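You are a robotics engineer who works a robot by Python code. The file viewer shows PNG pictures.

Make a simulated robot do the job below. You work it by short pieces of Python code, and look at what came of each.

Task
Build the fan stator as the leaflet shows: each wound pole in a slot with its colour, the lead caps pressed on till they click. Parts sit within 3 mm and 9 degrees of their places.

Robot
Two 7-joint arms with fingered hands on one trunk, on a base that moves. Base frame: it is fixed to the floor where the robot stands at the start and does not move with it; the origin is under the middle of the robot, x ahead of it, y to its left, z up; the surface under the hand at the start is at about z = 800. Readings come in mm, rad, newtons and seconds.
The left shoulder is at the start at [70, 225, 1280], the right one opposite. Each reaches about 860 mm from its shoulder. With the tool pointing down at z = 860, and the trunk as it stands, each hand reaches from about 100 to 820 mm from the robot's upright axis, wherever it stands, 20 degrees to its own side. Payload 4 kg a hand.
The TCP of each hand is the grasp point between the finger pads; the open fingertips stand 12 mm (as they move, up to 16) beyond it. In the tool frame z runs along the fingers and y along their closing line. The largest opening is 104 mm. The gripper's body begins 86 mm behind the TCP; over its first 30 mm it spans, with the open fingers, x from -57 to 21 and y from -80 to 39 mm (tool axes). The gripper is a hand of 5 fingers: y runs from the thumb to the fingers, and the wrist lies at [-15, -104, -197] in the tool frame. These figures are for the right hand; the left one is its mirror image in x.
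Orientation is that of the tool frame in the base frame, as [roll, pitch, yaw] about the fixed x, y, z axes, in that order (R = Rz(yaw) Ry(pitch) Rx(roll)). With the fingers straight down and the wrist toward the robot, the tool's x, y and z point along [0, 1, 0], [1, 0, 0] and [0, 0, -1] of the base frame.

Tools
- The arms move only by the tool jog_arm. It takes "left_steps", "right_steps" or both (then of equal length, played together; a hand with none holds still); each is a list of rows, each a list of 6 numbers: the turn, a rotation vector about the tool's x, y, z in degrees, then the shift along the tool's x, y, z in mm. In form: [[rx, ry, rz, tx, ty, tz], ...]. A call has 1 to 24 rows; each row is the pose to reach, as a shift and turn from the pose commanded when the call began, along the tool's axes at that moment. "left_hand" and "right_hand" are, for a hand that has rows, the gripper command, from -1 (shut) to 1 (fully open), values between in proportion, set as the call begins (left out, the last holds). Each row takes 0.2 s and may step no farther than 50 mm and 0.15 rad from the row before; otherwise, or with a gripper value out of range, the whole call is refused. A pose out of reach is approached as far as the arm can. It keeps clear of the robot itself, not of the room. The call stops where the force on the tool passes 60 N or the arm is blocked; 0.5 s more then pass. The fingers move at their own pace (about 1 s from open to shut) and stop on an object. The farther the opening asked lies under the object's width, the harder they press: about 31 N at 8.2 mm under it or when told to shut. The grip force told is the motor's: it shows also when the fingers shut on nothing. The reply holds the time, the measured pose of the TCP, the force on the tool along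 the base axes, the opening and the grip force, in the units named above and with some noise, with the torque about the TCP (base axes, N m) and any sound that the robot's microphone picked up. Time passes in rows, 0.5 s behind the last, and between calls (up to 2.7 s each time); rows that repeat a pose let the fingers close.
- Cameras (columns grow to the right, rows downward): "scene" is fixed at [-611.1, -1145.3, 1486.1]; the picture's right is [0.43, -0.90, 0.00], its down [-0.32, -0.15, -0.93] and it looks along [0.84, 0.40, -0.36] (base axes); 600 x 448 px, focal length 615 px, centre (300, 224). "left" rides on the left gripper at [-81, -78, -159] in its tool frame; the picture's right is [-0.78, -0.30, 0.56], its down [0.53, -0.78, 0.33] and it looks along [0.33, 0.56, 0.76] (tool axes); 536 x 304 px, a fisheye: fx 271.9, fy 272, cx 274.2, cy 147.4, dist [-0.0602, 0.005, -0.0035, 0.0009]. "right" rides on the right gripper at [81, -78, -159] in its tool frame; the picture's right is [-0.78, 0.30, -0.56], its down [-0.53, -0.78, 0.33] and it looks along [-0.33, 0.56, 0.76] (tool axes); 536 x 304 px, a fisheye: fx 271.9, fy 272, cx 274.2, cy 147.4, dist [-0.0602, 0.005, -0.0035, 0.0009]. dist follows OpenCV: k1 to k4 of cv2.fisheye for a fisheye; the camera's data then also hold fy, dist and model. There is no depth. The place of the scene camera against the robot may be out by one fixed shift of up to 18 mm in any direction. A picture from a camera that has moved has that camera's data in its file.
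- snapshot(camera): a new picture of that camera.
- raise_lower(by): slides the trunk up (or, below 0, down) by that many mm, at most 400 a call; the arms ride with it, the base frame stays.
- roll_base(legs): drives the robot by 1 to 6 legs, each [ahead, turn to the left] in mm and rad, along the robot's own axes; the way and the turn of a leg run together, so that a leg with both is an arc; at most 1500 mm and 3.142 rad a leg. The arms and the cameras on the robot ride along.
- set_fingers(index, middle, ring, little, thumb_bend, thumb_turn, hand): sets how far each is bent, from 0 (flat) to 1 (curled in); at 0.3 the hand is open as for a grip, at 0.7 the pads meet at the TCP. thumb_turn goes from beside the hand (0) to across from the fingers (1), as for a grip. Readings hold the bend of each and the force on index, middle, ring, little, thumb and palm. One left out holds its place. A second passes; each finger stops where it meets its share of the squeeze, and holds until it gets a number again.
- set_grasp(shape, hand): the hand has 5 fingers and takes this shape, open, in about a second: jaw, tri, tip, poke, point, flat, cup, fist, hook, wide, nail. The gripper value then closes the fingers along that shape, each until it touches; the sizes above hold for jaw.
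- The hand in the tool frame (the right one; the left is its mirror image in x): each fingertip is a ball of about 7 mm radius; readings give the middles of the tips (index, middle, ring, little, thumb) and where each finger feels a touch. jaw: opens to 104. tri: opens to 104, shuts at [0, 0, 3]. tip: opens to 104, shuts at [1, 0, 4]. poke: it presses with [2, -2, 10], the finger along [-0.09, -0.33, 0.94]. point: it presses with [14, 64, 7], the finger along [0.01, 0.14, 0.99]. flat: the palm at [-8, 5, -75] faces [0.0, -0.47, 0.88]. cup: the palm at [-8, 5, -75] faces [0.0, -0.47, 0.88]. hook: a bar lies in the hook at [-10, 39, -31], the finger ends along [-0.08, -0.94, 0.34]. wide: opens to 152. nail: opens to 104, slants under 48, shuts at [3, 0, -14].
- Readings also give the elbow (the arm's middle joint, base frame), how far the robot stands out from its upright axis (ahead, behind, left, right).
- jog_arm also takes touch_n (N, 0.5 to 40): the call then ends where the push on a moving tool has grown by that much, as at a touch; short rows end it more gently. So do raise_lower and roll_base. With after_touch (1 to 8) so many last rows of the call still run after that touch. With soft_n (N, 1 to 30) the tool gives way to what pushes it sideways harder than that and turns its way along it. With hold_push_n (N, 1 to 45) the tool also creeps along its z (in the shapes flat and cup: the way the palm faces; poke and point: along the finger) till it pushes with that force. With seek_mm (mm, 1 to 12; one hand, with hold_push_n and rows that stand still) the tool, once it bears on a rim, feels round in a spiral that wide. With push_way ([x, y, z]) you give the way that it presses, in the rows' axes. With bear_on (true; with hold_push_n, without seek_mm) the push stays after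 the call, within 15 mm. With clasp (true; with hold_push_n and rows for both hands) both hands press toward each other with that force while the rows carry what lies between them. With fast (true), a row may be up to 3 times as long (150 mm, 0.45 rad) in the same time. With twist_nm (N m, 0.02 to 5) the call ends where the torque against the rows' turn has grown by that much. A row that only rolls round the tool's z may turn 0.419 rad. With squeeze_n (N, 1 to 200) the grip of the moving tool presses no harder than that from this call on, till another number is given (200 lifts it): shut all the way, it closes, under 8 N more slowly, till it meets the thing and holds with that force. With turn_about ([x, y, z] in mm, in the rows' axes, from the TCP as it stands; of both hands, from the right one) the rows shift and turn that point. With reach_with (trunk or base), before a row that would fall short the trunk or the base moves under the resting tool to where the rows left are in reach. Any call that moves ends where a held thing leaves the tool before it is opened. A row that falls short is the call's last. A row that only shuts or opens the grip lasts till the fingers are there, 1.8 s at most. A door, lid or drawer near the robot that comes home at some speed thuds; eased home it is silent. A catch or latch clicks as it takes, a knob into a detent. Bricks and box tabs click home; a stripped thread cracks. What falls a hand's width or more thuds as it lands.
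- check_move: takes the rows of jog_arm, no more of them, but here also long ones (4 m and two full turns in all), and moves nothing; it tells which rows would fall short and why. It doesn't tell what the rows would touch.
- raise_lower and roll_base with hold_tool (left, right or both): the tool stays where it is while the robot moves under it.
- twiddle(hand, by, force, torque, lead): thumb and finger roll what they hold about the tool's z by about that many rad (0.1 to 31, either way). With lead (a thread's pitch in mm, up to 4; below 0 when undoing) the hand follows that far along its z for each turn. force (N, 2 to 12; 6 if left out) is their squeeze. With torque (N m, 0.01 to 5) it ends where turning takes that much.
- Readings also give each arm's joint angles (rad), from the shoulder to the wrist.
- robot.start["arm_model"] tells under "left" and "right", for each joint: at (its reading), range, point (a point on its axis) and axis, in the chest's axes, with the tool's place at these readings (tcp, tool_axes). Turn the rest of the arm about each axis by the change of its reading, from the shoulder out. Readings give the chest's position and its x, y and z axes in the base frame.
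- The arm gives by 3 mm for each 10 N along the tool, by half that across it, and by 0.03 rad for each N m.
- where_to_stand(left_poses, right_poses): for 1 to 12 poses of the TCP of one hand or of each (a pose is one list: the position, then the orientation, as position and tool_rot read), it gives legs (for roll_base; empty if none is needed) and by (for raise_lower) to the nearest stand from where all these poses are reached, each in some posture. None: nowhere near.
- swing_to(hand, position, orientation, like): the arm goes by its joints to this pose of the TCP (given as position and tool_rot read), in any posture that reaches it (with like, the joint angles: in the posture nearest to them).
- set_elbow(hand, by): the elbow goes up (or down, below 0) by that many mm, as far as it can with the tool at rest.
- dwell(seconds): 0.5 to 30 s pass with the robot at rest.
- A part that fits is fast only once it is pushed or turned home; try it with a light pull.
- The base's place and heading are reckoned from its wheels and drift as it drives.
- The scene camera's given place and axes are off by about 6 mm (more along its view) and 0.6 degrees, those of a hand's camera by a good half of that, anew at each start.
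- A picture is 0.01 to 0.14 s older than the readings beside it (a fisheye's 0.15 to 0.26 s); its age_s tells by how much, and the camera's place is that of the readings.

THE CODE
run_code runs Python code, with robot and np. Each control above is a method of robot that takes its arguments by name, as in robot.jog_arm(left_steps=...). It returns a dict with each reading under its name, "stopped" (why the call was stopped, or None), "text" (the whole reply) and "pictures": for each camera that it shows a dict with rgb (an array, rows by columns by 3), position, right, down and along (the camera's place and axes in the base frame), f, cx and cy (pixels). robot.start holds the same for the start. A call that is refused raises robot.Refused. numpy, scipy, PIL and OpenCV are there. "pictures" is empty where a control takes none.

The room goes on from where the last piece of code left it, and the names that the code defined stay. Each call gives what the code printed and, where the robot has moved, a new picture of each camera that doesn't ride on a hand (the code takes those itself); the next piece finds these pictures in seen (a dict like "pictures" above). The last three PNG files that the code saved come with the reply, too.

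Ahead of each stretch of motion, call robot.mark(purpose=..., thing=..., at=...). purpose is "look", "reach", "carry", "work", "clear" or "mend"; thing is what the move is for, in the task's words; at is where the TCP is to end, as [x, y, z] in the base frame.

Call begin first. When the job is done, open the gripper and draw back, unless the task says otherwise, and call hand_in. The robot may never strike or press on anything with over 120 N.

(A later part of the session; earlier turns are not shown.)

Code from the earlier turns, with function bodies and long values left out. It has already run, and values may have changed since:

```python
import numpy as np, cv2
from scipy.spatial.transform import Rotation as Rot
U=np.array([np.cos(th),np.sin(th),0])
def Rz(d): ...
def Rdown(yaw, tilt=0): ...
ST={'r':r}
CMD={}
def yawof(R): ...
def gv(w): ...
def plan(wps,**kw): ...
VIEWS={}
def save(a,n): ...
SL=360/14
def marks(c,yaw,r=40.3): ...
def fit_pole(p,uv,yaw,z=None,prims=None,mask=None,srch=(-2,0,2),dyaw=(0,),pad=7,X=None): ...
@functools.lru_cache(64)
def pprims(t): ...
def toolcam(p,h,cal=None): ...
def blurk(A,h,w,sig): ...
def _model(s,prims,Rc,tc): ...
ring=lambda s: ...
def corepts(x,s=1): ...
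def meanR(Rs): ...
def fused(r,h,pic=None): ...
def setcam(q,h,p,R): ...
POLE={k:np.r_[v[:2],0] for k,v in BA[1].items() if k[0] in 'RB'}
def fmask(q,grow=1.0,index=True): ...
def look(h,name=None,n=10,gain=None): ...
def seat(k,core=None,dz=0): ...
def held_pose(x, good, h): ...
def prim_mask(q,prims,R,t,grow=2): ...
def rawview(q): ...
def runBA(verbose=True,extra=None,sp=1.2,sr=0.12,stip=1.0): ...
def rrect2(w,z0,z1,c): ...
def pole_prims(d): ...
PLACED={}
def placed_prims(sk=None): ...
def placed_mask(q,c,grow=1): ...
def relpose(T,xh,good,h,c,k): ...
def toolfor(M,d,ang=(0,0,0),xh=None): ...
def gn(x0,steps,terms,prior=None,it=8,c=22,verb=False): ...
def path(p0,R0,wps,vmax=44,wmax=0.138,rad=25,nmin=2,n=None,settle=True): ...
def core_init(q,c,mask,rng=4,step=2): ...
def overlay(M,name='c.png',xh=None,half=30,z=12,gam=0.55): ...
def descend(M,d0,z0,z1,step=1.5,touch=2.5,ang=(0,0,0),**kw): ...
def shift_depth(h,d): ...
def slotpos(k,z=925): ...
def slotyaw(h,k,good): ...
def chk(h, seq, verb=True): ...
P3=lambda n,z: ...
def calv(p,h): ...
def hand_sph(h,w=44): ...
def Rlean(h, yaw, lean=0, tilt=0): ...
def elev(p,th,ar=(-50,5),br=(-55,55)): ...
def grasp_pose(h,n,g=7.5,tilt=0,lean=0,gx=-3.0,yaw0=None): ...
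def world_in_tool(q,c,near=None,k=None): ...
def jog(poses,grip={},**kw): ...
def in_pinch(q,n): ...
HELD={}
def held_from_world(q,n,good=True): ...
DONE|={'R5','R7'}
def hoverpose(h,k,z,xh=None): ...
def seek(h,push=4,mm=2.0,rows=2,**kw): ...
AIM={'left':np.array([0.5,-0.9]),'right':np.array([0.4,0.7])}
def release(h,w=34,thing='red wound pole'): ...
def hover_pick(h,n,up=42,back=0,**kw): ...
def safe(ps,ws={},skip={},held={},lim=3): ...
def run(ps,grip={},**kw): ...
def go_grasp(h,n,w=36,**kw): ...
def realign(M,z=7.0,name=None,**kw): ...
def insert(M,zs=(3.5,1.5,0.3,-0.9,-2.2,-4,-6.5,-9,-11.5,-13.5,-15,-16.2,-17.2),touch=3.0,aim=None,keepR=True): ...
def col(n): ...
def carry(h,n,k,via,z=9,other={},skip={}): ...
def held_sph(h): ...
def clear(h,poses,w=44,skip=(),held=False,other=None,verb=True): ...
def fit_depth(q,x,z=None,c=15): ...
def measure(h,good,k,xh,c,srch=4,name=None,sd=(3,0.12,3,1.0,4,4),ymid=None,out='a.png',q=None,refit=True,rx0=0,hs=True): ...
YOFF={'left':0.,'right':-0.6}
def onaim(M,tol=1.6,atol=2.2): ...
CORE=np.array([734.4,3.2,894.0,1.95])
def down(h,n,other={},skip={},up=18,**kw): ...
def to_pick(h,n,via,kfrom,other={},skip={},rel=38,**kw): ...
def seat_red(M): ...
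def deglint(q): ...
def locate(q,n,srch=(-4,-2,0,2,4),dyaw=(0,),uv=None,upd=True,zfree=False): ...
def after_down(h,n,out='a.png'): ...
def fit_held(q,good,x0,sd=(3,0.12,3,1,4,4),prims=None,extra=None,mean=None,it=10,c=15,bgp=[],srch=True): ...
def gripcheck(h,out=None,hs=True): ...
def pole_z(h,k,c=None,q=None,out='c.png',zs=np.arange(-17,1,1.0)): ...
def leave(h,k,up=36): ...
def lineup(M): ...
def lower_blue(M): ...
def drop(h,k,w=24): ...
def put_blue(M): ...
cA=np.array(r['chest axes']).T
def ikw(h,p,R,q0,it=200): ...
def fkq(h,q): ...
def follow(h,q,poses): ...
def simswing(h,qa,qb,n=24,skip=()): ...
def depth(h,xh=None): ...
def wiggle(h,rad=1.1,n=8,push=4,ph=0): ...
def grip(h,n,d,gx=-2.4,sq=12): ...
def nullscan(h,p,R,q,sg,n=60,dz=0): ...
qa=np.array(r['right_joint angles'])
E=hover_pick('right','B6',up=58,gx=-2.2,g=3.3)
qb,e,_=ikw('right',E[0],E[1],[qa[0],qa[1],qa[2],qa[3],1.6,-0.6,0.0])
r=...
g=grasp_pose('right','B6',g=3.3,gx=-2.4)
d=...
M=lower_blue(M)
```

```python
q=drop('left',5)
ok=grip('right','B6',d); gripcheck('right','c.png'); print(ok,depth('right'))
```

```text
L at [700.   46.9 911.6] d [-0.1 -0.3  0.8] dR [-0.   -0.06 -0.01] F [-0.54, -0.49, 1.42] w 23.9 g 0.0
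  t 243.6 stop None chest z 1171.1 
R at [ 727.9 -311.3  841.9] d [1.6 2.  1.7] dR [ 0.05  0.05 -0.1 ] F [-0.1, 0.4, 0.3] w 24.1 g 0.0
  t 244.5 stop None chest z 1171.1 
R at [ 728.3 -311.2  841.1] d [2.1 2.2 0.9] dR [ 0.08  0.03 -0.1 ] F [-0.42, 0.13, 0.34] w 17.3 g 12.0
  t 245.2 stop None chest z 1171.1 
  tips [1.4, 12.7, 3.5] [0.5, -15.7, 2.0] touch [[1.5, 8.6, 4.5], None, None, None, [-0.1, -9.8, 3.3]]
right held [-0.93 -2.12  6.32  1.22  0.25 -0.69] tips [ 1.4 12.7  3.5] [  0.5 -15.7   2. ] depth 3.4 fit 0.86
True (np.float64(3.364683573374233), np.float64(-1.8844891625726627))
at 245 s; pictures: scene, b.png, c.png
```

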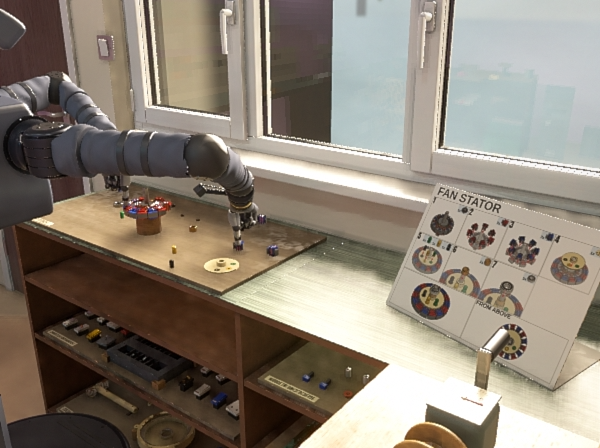

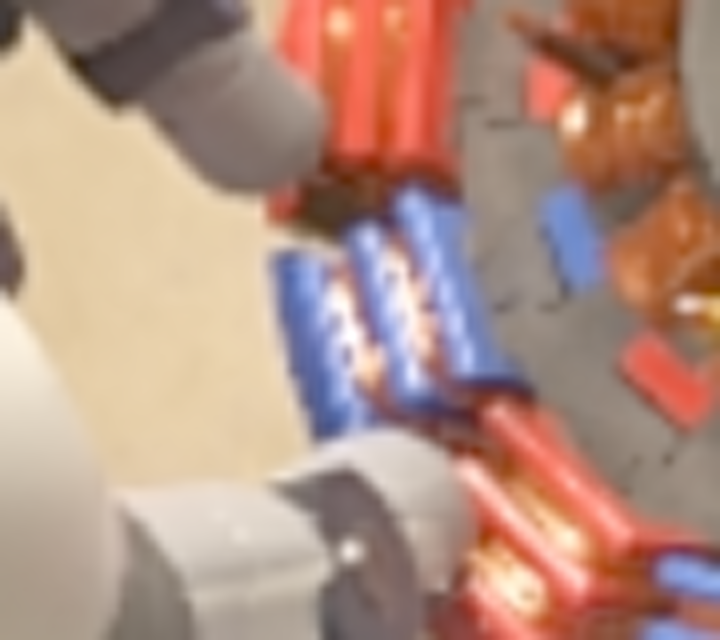

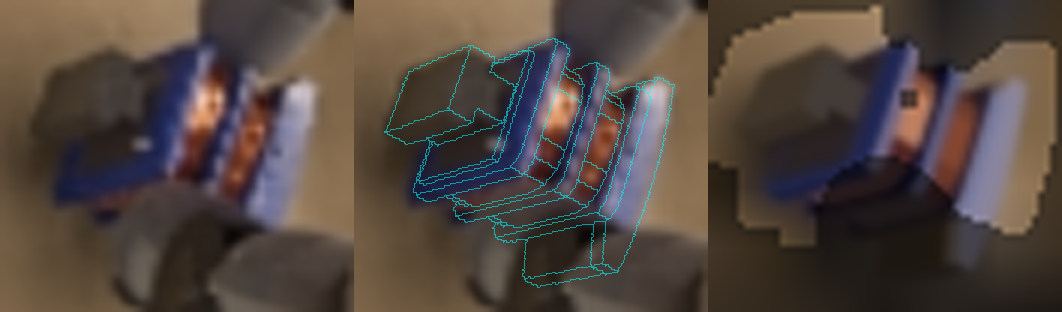

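```python
PLACED[5]=0.
p0,R0=CMD['right']
wl=leave('left',5)+[(np.array([730,120,955.]),Rdown(10)),(np.array([787,157,895.]),Rdown(-39))]
via=[(p0+[0,0,45],R0),(np.array([780,-190,945.]),Rdown(48))]
M=carry('right','B6',13,via,z=10,other={'left':wl},skip={'left':(4,5,6),'right':(12,0)})
if M:
    print(ST['r']['right_joint angles'],ST['r']['right_elbow']); overlay(M); print(depth('right',M['xh']))
    q=look('left','Lcap'); save(np.clip(cv2.resize(q['rgb'],None,fx=2,fy=2),0,255).astype(np.uint8),'b.png')
```

```text
14 rows; every row is in reach
right clearance {'core': (4.4, 13, 27)}
left clearance {}
R at [784.7 -14.9 923.5] d [ 0.   1.9 -1.1] dR [ 0.13 -0.04 -0.21] F [-0.1, -0.3, 0.2] w 17.3 g 12.2
L at [786.8 156.9 895.2] d [-0.2 -0.1  0.2] dR [-0.14  0.2   0.11] F [-0.4, -0.4, 0.3] w 23.4 g 0.1
  t 248.5 stop None chest z 1167.8 
core [736.72  -0.53 896.05   1.94] held [-1.58 -1.77  7.02  1.99  2.4  -1.29] tips [-0.1 12.8  3.2] [  0.3 -15.1   1.9] fit 2.2 0.99 
   tail rad,tan,z [-3.78  3.01  7.4 ] angles [-0.7  2.2  0.5] grip depth 2.5
[1.691, 0.527, -1.888, 1.665, 1.868, -0.658, -0.344] [554.8, -346.6, 1198.2]
(np.float64(2.5272207524059915), np.float64(-1.8489475258861816))
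at 248 s; pictures: scene, a.png, c.png, b.png
```

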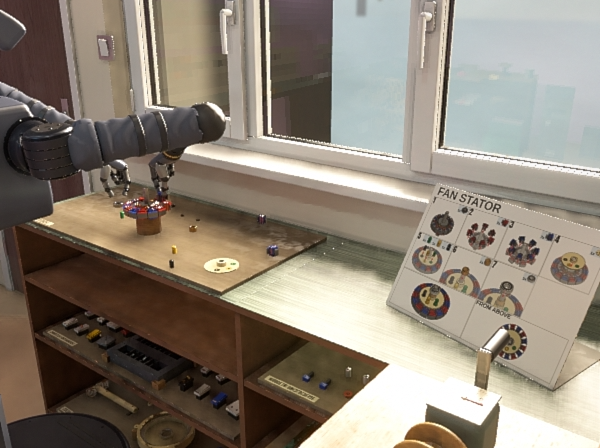

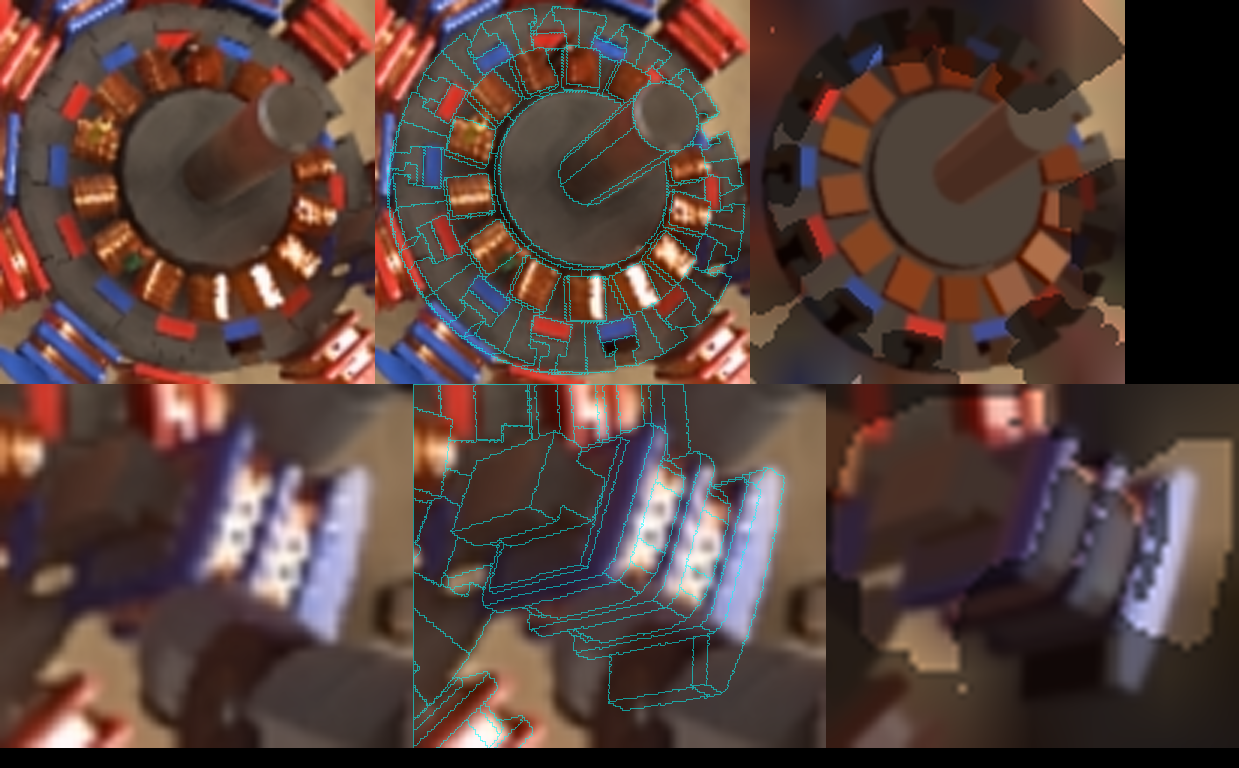

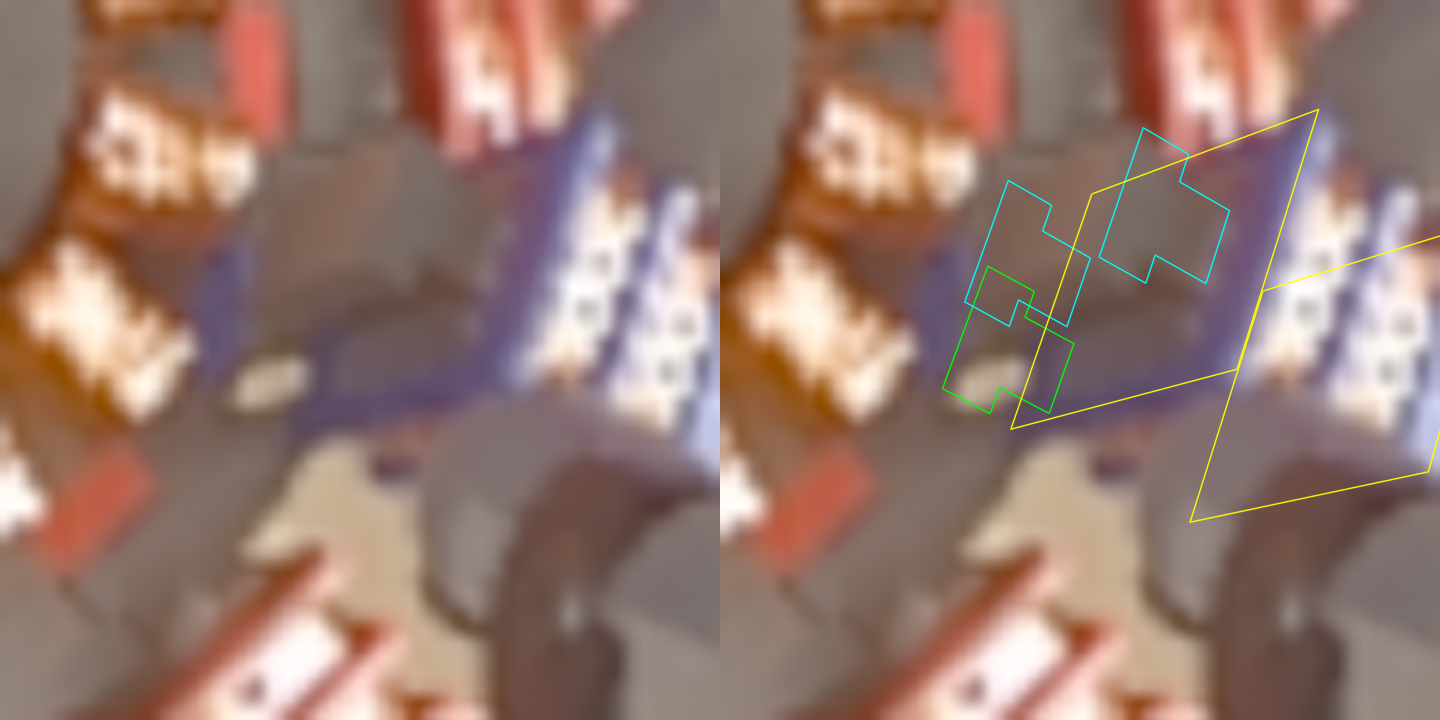

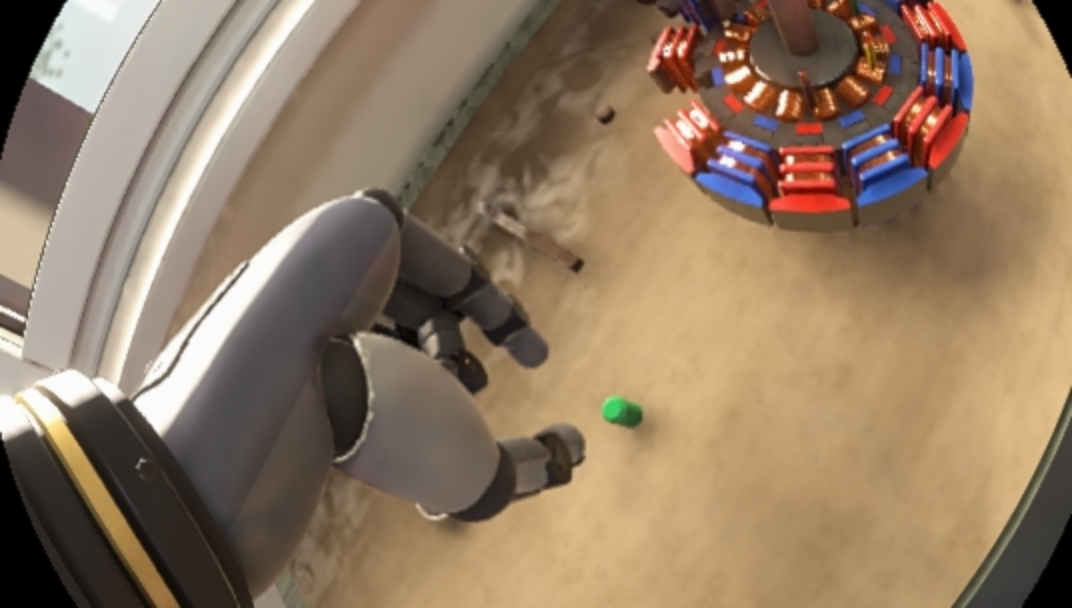

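```python
AIM['right']=np.array([0.8,0.85])
M=realign(M,7.0,hs=False); M=lineup(M)
if onaim(M): M=lower_blue(M); print(depth('right',M['xh']))
```

```text
R at [787.5 -20.1 925.1] d [ 0.4 -0.   0.7] dR [-0.14 -0.07  0.38] F [0.0, -0.2, -0.8] w 17.3 g 12.0
  t 249.3 stop None chest z 1167.8 
core [736.37  -0.24 896.28   1.77] held [-1.72 -1.78  7.17  2.49  2.99 -1.59] tips [-0.1 12.8  3.2] [  0.3 -15.1   1.9] fit 2.2 1.0 
   tail rad,tan,z [1.2  0.66 6.88] angles [-0.6  0.5  0.7] grip depth 2.3
R at [786.8 -19.9 910.9] d [ 0.  -0.3  1.8] dR [-0.1   0.02  0.06] F [-0.6, -0.5, 0.7] w 17.3 g 12.2
  t 252.3 stop stopped in row 11 (right hand): the force on the tool changed by as much as was asked; the commanded pose now  chest z 1168.0 
  tail z about -6.7 torque [0.0, 0.03, -0.02] tips [1.3, 12.9, 3.9] [1.0, -15.7, 2.4]
core [735.03   0.43 895.96   1.6 ] held [-0.71 -2.    7.4   2.1   4.09 -0.11] tips [ 1.3 12.9  3.9] [  1.  -15.7   2.4] fit 2.23 1.13 
   tail rad,tan,z [ 1.19  0.9  -6.25] angles [-0.2  1.6 -0.4] grip depth 2.7
  fingers [10.4, 0.0, 0.0, 0.0, 11.9, 0.0] [[1.5, 8.8, 3.0], None, None, None, [1.6, -10.7, 2.3]]
(np.float64(2.816943552045533), np.float64(-2.1561344671035654))
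at 252 s; pictures: scene, a.png, c.png
```

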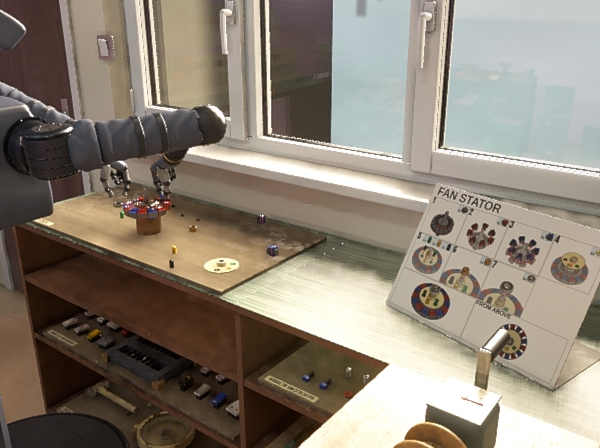

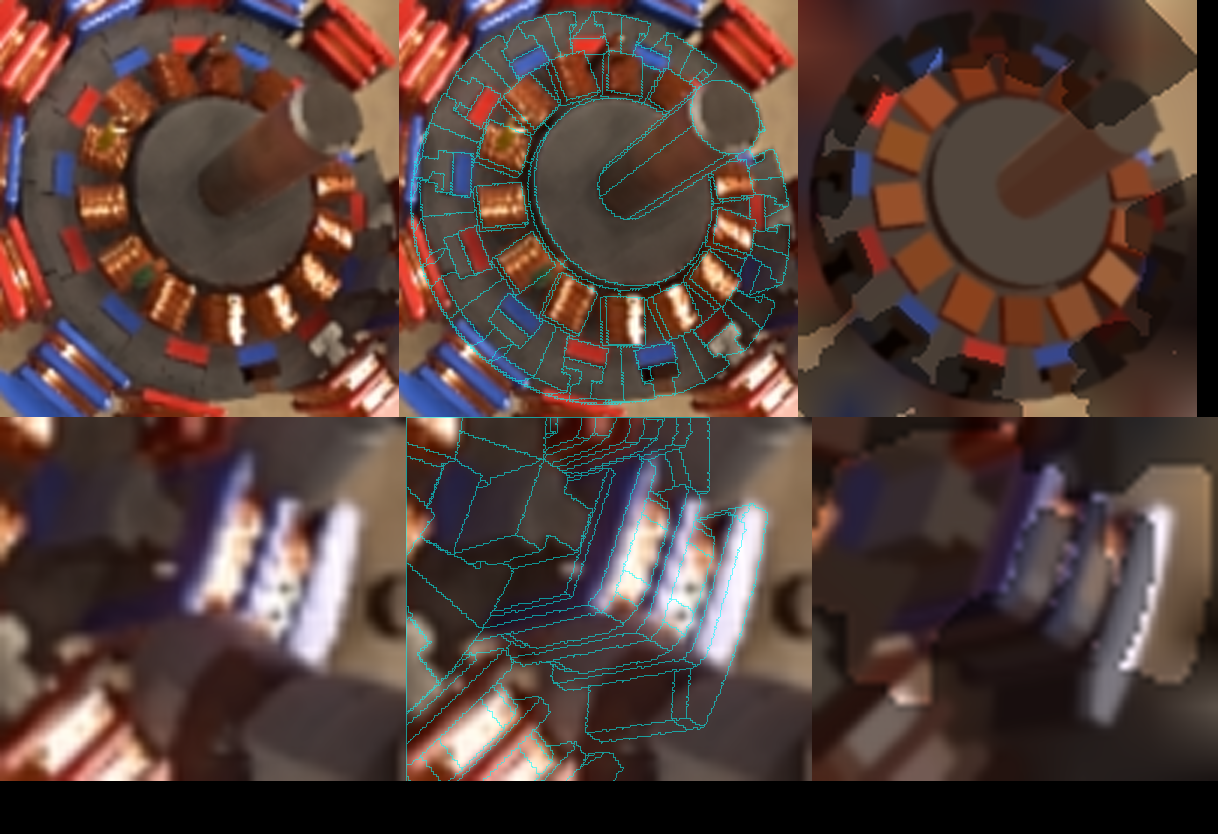

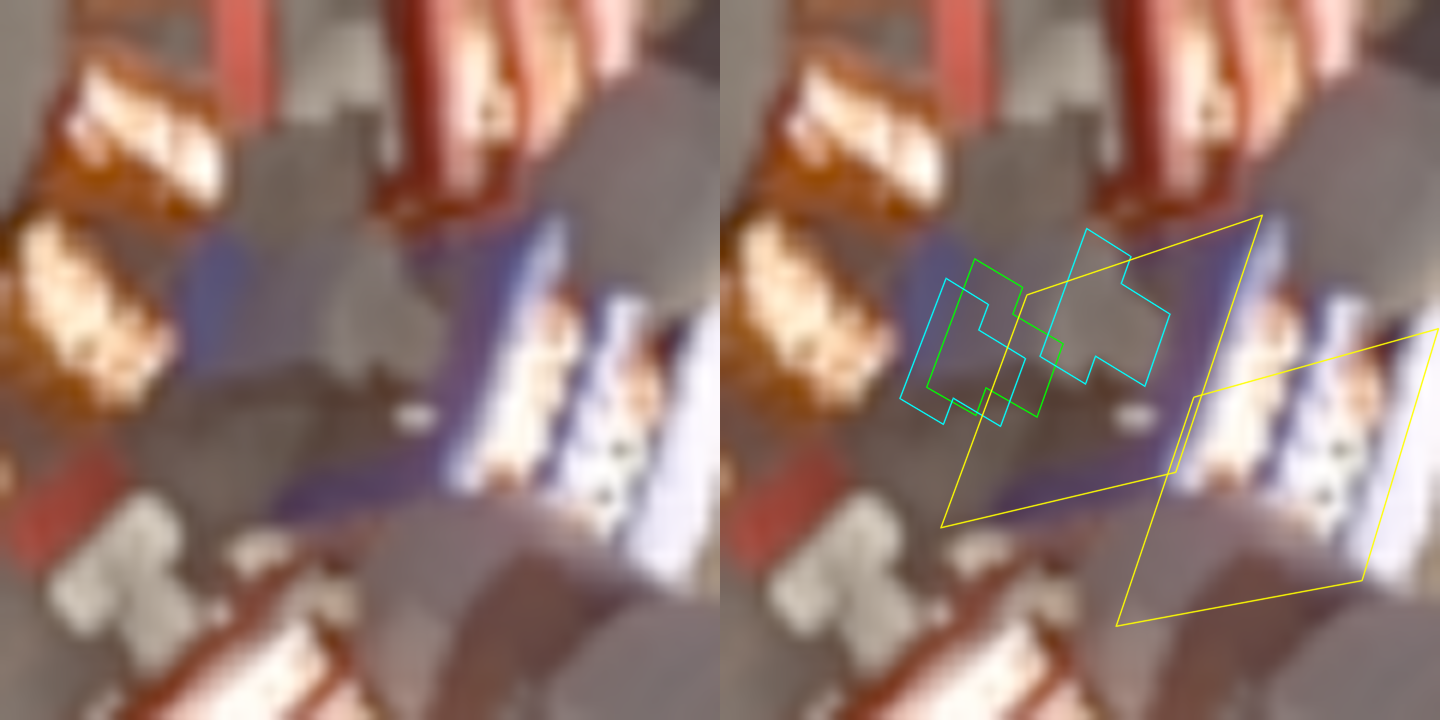

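```python
q=drop('right',13)
roi=locate(VIEWS['RpB5b'],'B4',srch=(-6,-3,0,3,6),dyaw=(-8,0,8),upd=False); save(roi.view(6),'a.png')
for lean,tilt in ((0,0),(10,0),(20,0),(25,0),(30,0),(35,0),(40,0),(20,4),(25,4),(30,3),(0,10)):
    g=grasp_pose('right','B4',g=3.3,lean=lean,tilt=tilt,gx=-2.2); hv=hover_pick('right','B4',up=30,back=26,g=3.3,lean=lean,tilt=tilt,gx=-2.2)
    w=leave('right',13)+[(np.array([850,-180,930.]),Rlean('right',40,lean*.7,tilt)),hv,(g[0]+[0,0,13]-8*U,g[1]),g]
    ps=plan({'right':w},rad=8); print(lean,tilt); safe(ps,skip={'right':(12,13,0,'B4')})
```

```text
R at [787.7 -19.6 911.3] d [0.8 0.2 0.3] dR [ 0.05 -0.01 -0.05] F [-0.4, 0.39, 0.86] w 23.1 g 0.1
  t 253.5 stop None chest z 1168.0 
B4 [ 939.9 -267.2  -58.8] moved [ 3.6 -3.4  1.7] fit 0.71
0 0
11 rows; every row is in reach
right clearance {'sill': (-13.5, 10, 19)}
10 0
11 rows; every row is in reach
right clearance {'sill': (-7.1, 9, 13)}
20 0
11 rows; every row is in reach
right clearance {'sill': (-0.8, 9, 13)}
25 0
11 rows; every row is in reach
right clearance {'sill': (3.2, 9, 13)}
30 0
11 rows; every row is in reach
right clearance {'sill': (8.2, 10, 13)}
35 0
11 rows; every row is in reach
right clearance {'sill': (13.8, 10, 13)}
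40 0
11 rows; every row is in reach
right clearance {'sill': (19.7, 10, 13)}
20 4
11 rows; every row is in reach
right clearance {'sill': (2.7, 9, 13), 'table': (14.7, 10, 15)}
25 4
11 rows; every row is in reach
right clearance {'sill': (7.5, 10, 13), 'table': (14.7, 10, 15)}
30 3
11 rows; every row is in reach
right clearance {'sill': (11.7, 10, 13)}
0 10
11 rows; every row is in reach
right clearance {'sill': (-3.9, 8, 13), 'table': (12.0, 10, 15)}
at 253 s; pictures: scene, b.png, a.png
```

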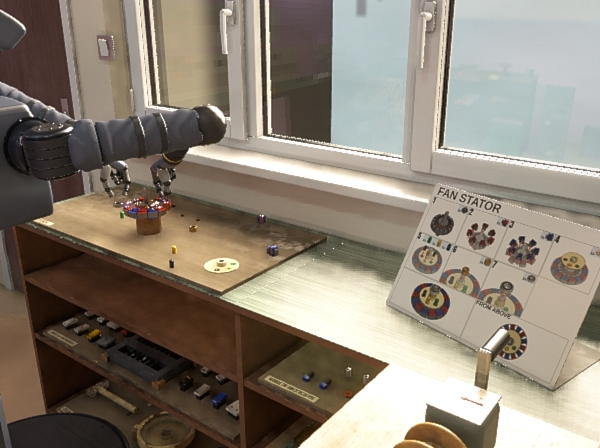

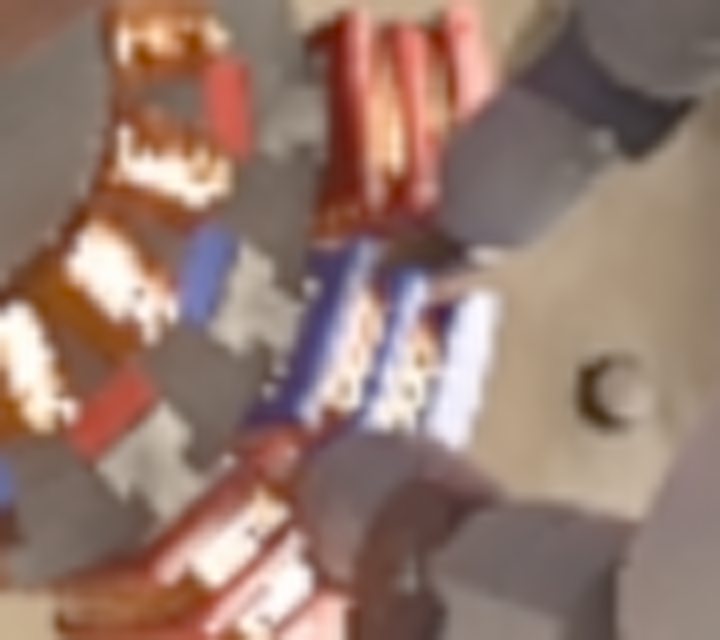

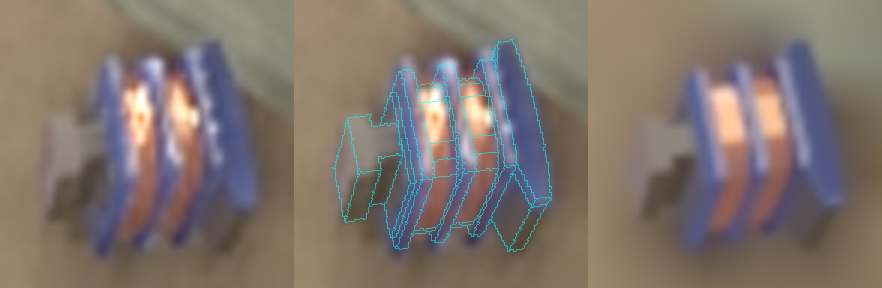

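```python
PLACED[13]=0.; POLE['B4']=np.array([938.5,-266,-59.3]); LN=38
g=grasp_pose('right','B4',g=3.3,lean=LN,gx=-2.2); hv=hover_pick('right','B4',up=30,back=26,g=3.3,lean=LN,gx=-2.2)
w=leave('right',13)+[(np.array([850,-180,930.]),Rlean('right',40,LN*.7)),hv]
Rk=Rlean('right',CORE[3]+11*SL+90-360,LN); pk=slotpos(11,925)
w2=[g,(g[0]+[0,0,16]-12*U,g[1]),(g[0]+[0,0,55]-70*U,g[1]),(pk+[15,-40,25],Rk),(pk,Rk),(pk-[0,0,16],Rk)]
ps=plan({'right':w+w2},rad=8); print(safe(ps,skip={'right':(10,12,13,0,'B4')}))
r=ST['r']; cpos=np.array(r['chest position']); qq=np.array(r['right_joint angles'])
for i,(p,R) in enumerate(ps['right']):
    qq,e,Ps=ikw('right',p,R,qq)
    if i%3==0: print(i,p.round(),qq.round(2),round(e,1),(cpos+cA@Ps[3]).round(),(cpos+cA@Ps[5]).round())
```

```text
19 rows; every row is in reach
right clearance {'k9': (8.7, 18, 16), 'shaft': (11.1, 18, 4), 'core': (11.3, 18, 15), 'lead': (11.9, 18, 17), 'sill': (18.4, 8, 14), 'other': (29.4, 16, 22)}
True
0 [789. -21. 935.] [ 1.71  0.55 -1.88  1.68  1.84 -0.66 -0.33] 0.0 [ 550. -352. 1203.] [ 748. -124. 1129.]
3 [ 826. -117.  937.] [ 1.88  0.64 -2.1   1.78  1.33 -0.57  0.16] 0.1 [ 522. -373. 1242.] [ 727. -168. 1131.]
6 [ 879. -216.  902.] [ 1.77  0.65 -2.14  1.67  0.78 -0.67  0.56] 0.0 [ 524. -379. 1212.] [ 741. -202. 1078.]
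9 [ 919. -258.  861.] [ 1.63  0.58 -2.13  1.46  0.59 -0.66  0.65] 0.4 [ 543. -363. 1176.] [ 773. -217. 1026.]
12 [ 832. -193.  914.] [ 1.75  0.63 -2.08  1.89  0.59 -1.1   0.84] 0.1 [ 531. -372. 1207.] [ 691. -138. 1079.]
15 [763. -88. 948.] [ 1.76  0.35 -1.94  2.04  0.76 -1.58  1.13] 0.0 [ 584. -296. 1220.] [ 634.   -9. 1113.]
18 [748. -50. 909.] [ 1.67  0.22 -1.98  2.    0.72 -1.64  1.23] 0.0 [ 604. -257. 1193.] [ 619.   29. 1074.]
at 253 s; pictures: scene
```

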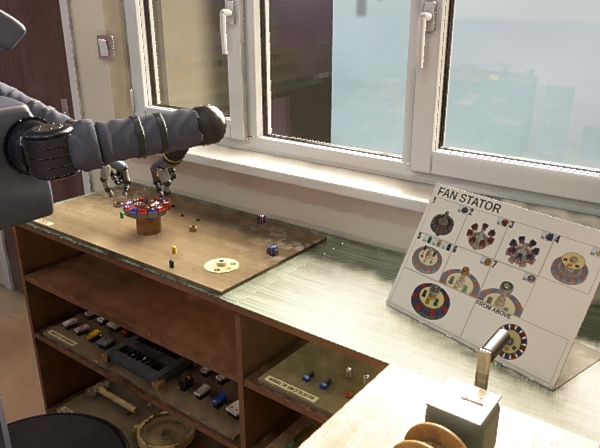

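```python
LN=35
hv=hover_pick('right','B4',up=28,back=26,g=3.3,lean=LN,gx=-2.2)
ps=plan({'right':leave('right',13)+[(np.array([850,-180,930.]),Rlean('right',40,LN*.7)),hv]},rad=14)
if safe(ps,skip={'right':(12,13,0)}):
    robot.mark(purpose='reach',thing='blue wound pole',at=hv[0].round(1).tolist())
    r=run(ps,grip={'right':gv(36)})
    q=look('right','RpB4'); roi=locate(q,'B4',srch=(-6,-3,0,3,6),dyaw=(-5,0,5)); save(roi.view(6),'a.png'); save(np.clip(cv2.resize(q['rgb'],None,fx=2,fy=2),0,255).astype(np.uint8),'c.png')
```

```text
10 rows; every row is in reach
right clearance {'sill': (24.9, 9, 9)}
R at [ 909.4 -256.1  868.1] d [-3.   1.2  0.2] dR [ 0.14  0.06 -0.24] F [0.1, 0.0, 0.5] w 35.9 g 0.2
  t 255.8 stop None chest z 1167.6 
B4 [ 939.7 -268.2  -60.9] moved [ 1.2 -2.2 -1.6] fit 1.03
at 256 s; pictures: scene, a.png, c.png
```

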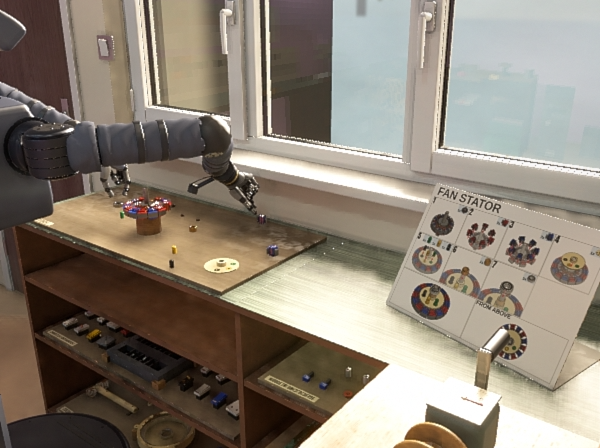

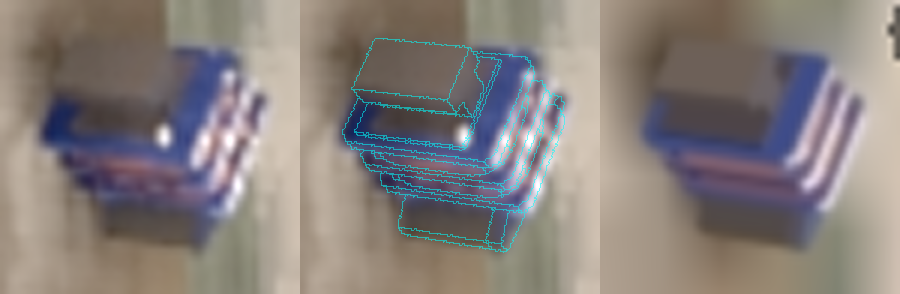

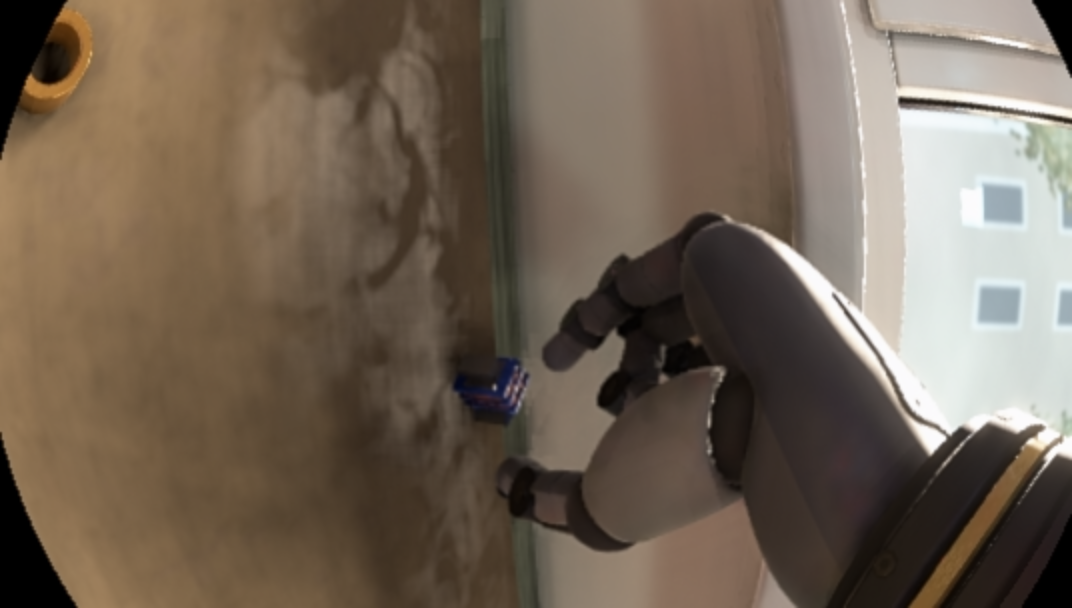

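```python
POLE['B4']=np.array([939.7,-267.8,-60.0])
g=grasp_pose('right','B4',g=3.0,lean=LN,gx=-2.4)
ps=plan({'right':[(g[0]+[0,0,14]-6*U,g[1]),g]},vmax=12,rad=4)
if safe(ps,skip={'right':('B4',)},lim=3) or True:
    robot.mark(purpose='reach',thing='blue wound pole',at=g[0].round(1).tolist())
    r=run(ps,touch_n=5); d,roi=after_down('right','B4','a.png'); q=VIEWS['RgB4']; save(np.clip(cv2.resize(q['rgb'],None,fx=2,fy=2),0,255).astype(np.uint8),'c.png')
```

```text
6 rows; every row is in reach
right clearance {'sill': (10.2, 2, 14)}
R at [ 939.2 -264.9  839.2] d [ 0.1 -1.3 -0.9] dR [0.12 0.11 0.01] F [0.8, 0.2, -0.9] w 35.9 g 0.0
  t 257.8 stop None chest z 1165.6 
B4 [ 936.5 -265.7  -60.7] moved [-3.2  2.1 -0.7] fit 1.3
  pinch at pole x 1.3 y 1.5, 3.3 under its top; yaw off 0.8
at 258 s; pictures: scene, a.png, c.png
```

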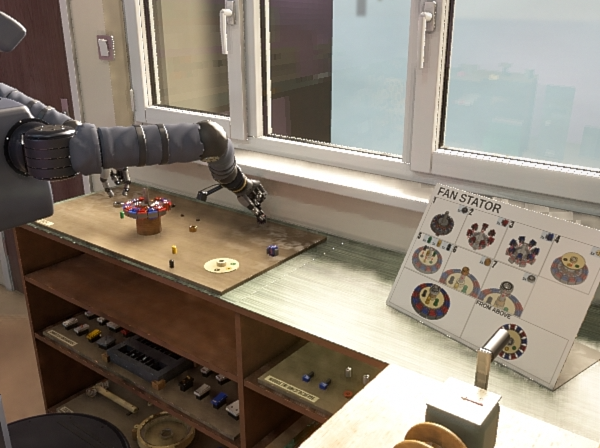

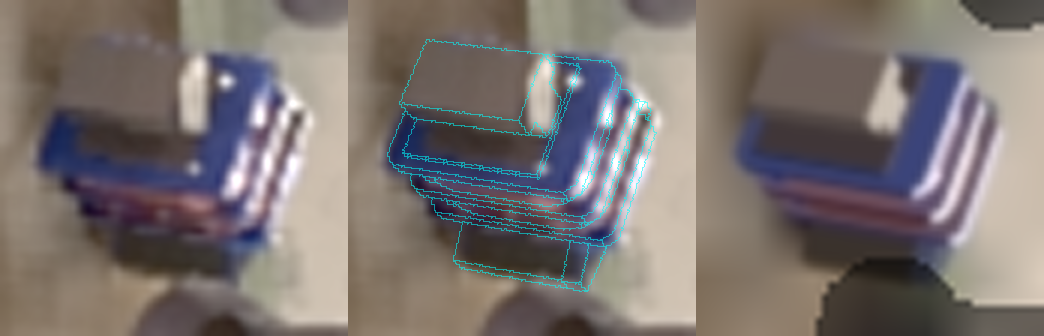

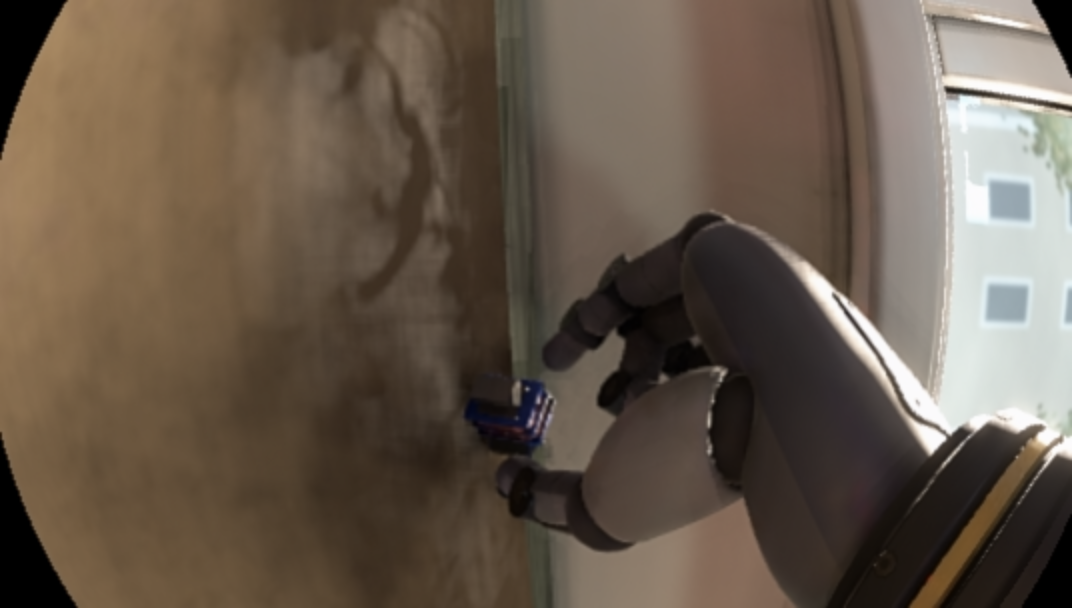

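```python
p,R=CMD['right']; sh=Rz(POLE['B4'][2])@[-1.2,0,0]+[0,0,-0.6]
robot.mark(purpose='reach',thing='blue wound pole',at=(p+sh).round(1).tolist())
r=jog({'right':[(p+sh,R)]},grip={'right':-1},squeeze_n=12)
if r['right_grip_force']<10: r=jog({'right':[CMD['right']]},grip={'right':-1})
DONE.add('B4'); YOFF['right']=-1.4; HELD['right'][:3]-=R.T@sh
gripcheck('right','b.png'); print(depth('right'),r.get('right_touch'),r['right_finger forces'])
```

```text
R at [ 938.5 -263.7  839.1] d [-0.1 -0.8 -0.1] dR [ 0.02 -0.06  0.08] F [0.9, 0.1, -0.2] w 23.7 g 0.1
  t 258.5 stop None chest z 1165.6 
R at [ 938.3 -263.8  838.3] d [-0.2 -0.9 -1. ] dR [0.03 0.   0.08] F [-0.28, -0.09, 0.31] w 15.0 g 12.2
  t 259.2 stop None chest z 1165.6 
right held [ 1.94 -3.06  3.87 -0.04 33.6   0.41] tips [ 0.4 12.9  3.6] [ -0.2 -16.2   3.1] depth 6.4 fit 0.56
(np.float64(5.494214111785123), np.float64(1.237911158658878)) [[1.1, 9.0, 4.0], None, None, None, [0.2, -9.7, 3.3]] [9.7, 0.0, 0.0, 0.1, 9.8, 0.0]
at 259 s; pictures: scene, b.png
```

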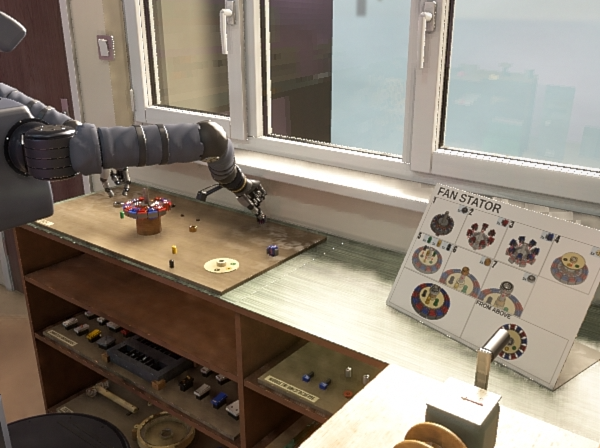

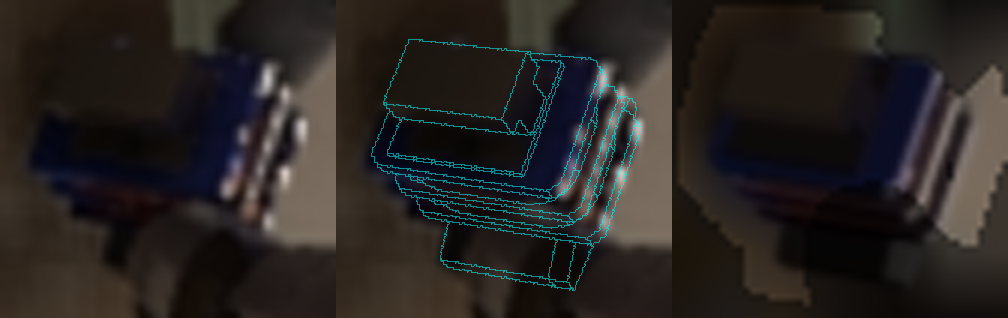

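```python
p,R=CMD['right']; sh=Rz(POLE['B4'][2])@[-1.5,0,0]+[0,0,2.1]
robot.mark(purpose='mend',thing='blue wound pole',at=(p+sh).round(1).tolist())
r=jog({'right':[(p,R),(p,R),(p+sh,R),(p+sh,R)]},grip={'right':gv(24)}); r=jog({'right':[CMD['right']]},grip={'right':-1},squeeze_n=12)
HELD['right'][:3]-=R.T@sh; gripcheck('right','b.png'); print(depth('right'),r.get('right_touch'),r['right_finger forces'])
```

```text
R at [ 937.8 -263.4  841.3] d [ 0.1 -1.6  0.2] dR [-0.02 -0.05  0.03] F [0.8, 0.5, -0.5] w 24.0 g 0.1
  t 261.0 stop None chest z 1165.6 
R at [ 937.8 -263.5  841.1] d [ 0.  -1.8  0. ] dR [ 0.    0.02 -0.01] F [0.01, -0.23, -0.05] w 15.9 g 12.1
  t 261.9 stop None chest z 1165.6 
right held [ 2.81 -3.21  5.39  0.7  33.66  1.3 ] tips [ 1.6 12.7  3.6] [ -0.6 -16.3   3.6] depth 5.2 fit 0.64
(np.float64(4.166436850124217), np.float64(0.8943196328136209)) [[0.7, 8.4, 4.7], None, None, None, [-0.4, -9.5, 3.2]] [9.5, 0.0, 0.0, 0.1, 9.5, 0.0]
at 262 s; pictures: scene, b.png
```

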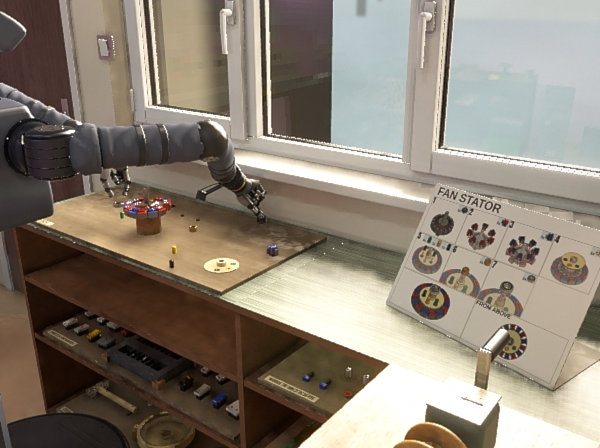

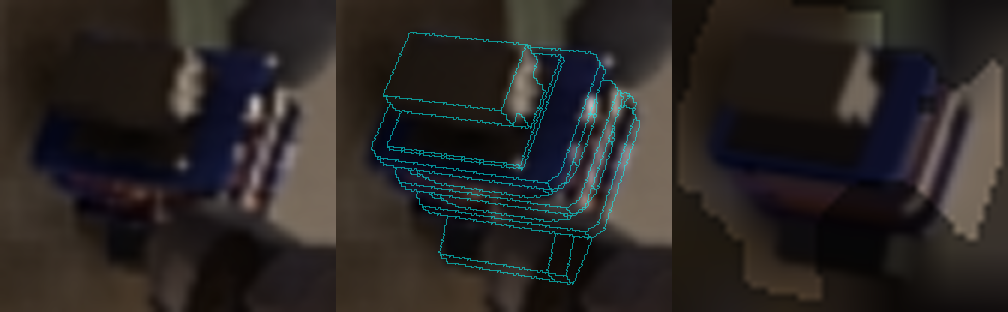

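```python
AIM['right']=np.array([0.1,0.05]); HELD['right'][4]=34.4; p0,R0=CMD['right']; CORE0=CORE.copy()
via=[(p0+[0,0,16]-12*U,R0),(p0+[0,0,55]-70*U,R0),(np.array([790,-130,950.]),Rlean('right',18,LN))]
hv=hoverpose('right',11,13); out=Rz(CORE[3]+11*SL)@[1,0,0]
ps=plan({'right':via+[(hv[0]+12*out+[0,0,14],hv[1]),hv]},rad=10); ok=safe(ps,held={'right':True},skip={'right':(10,12)})
if ok or min(v[0] for v in clear('right',ps['right'],14,held=True,skip=(10,12),verb=False).values())>6:
    robot.mark(purpose='carry',thing='blue wound pole',at=hv[0].round(1).tolist()); r=run(ps)
    M=measure('right',True,11,HELD['right'],CORE,name='RhB4',srch=6,sd=(3,.12,3,1.5,2,4),rx0=HELD['right'][3]); overlay(M); print(depth('right',M['xh']))
```

```text
10 rows; every row is in reach
right clearance {'core': (6.9, 9, 27), 'sill': (14.4, 0, 14), 'other': (26.0, 8, 22)}
R at [751.2 -46.2 926.1] d [-0.1  2.2 -1.2] dR [-0.11  0.08 -0.15] F [0.5, -0.2, -0.5] w 14.5 g 12.2
  t 264.4 stop None chest z 1169.2 
core [734.94   1.12 894.65   3.05] held [ 2.14 -2.49  7.25  1.44 34.7   1.57] tips [ 1.6 12.7  3.6] [ -0.1 -14.8   2.6] fit 3.79 1.01 
   tail rad,tan,z [-1.24  0.08 10.98] angles [-0.7  0.2 -1.7] grip depth 2.8
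(np.float64(2.720426012485653), np.float64(-1.267040835967604))
at 264 s; pictures: scene, a.png, c.png
```

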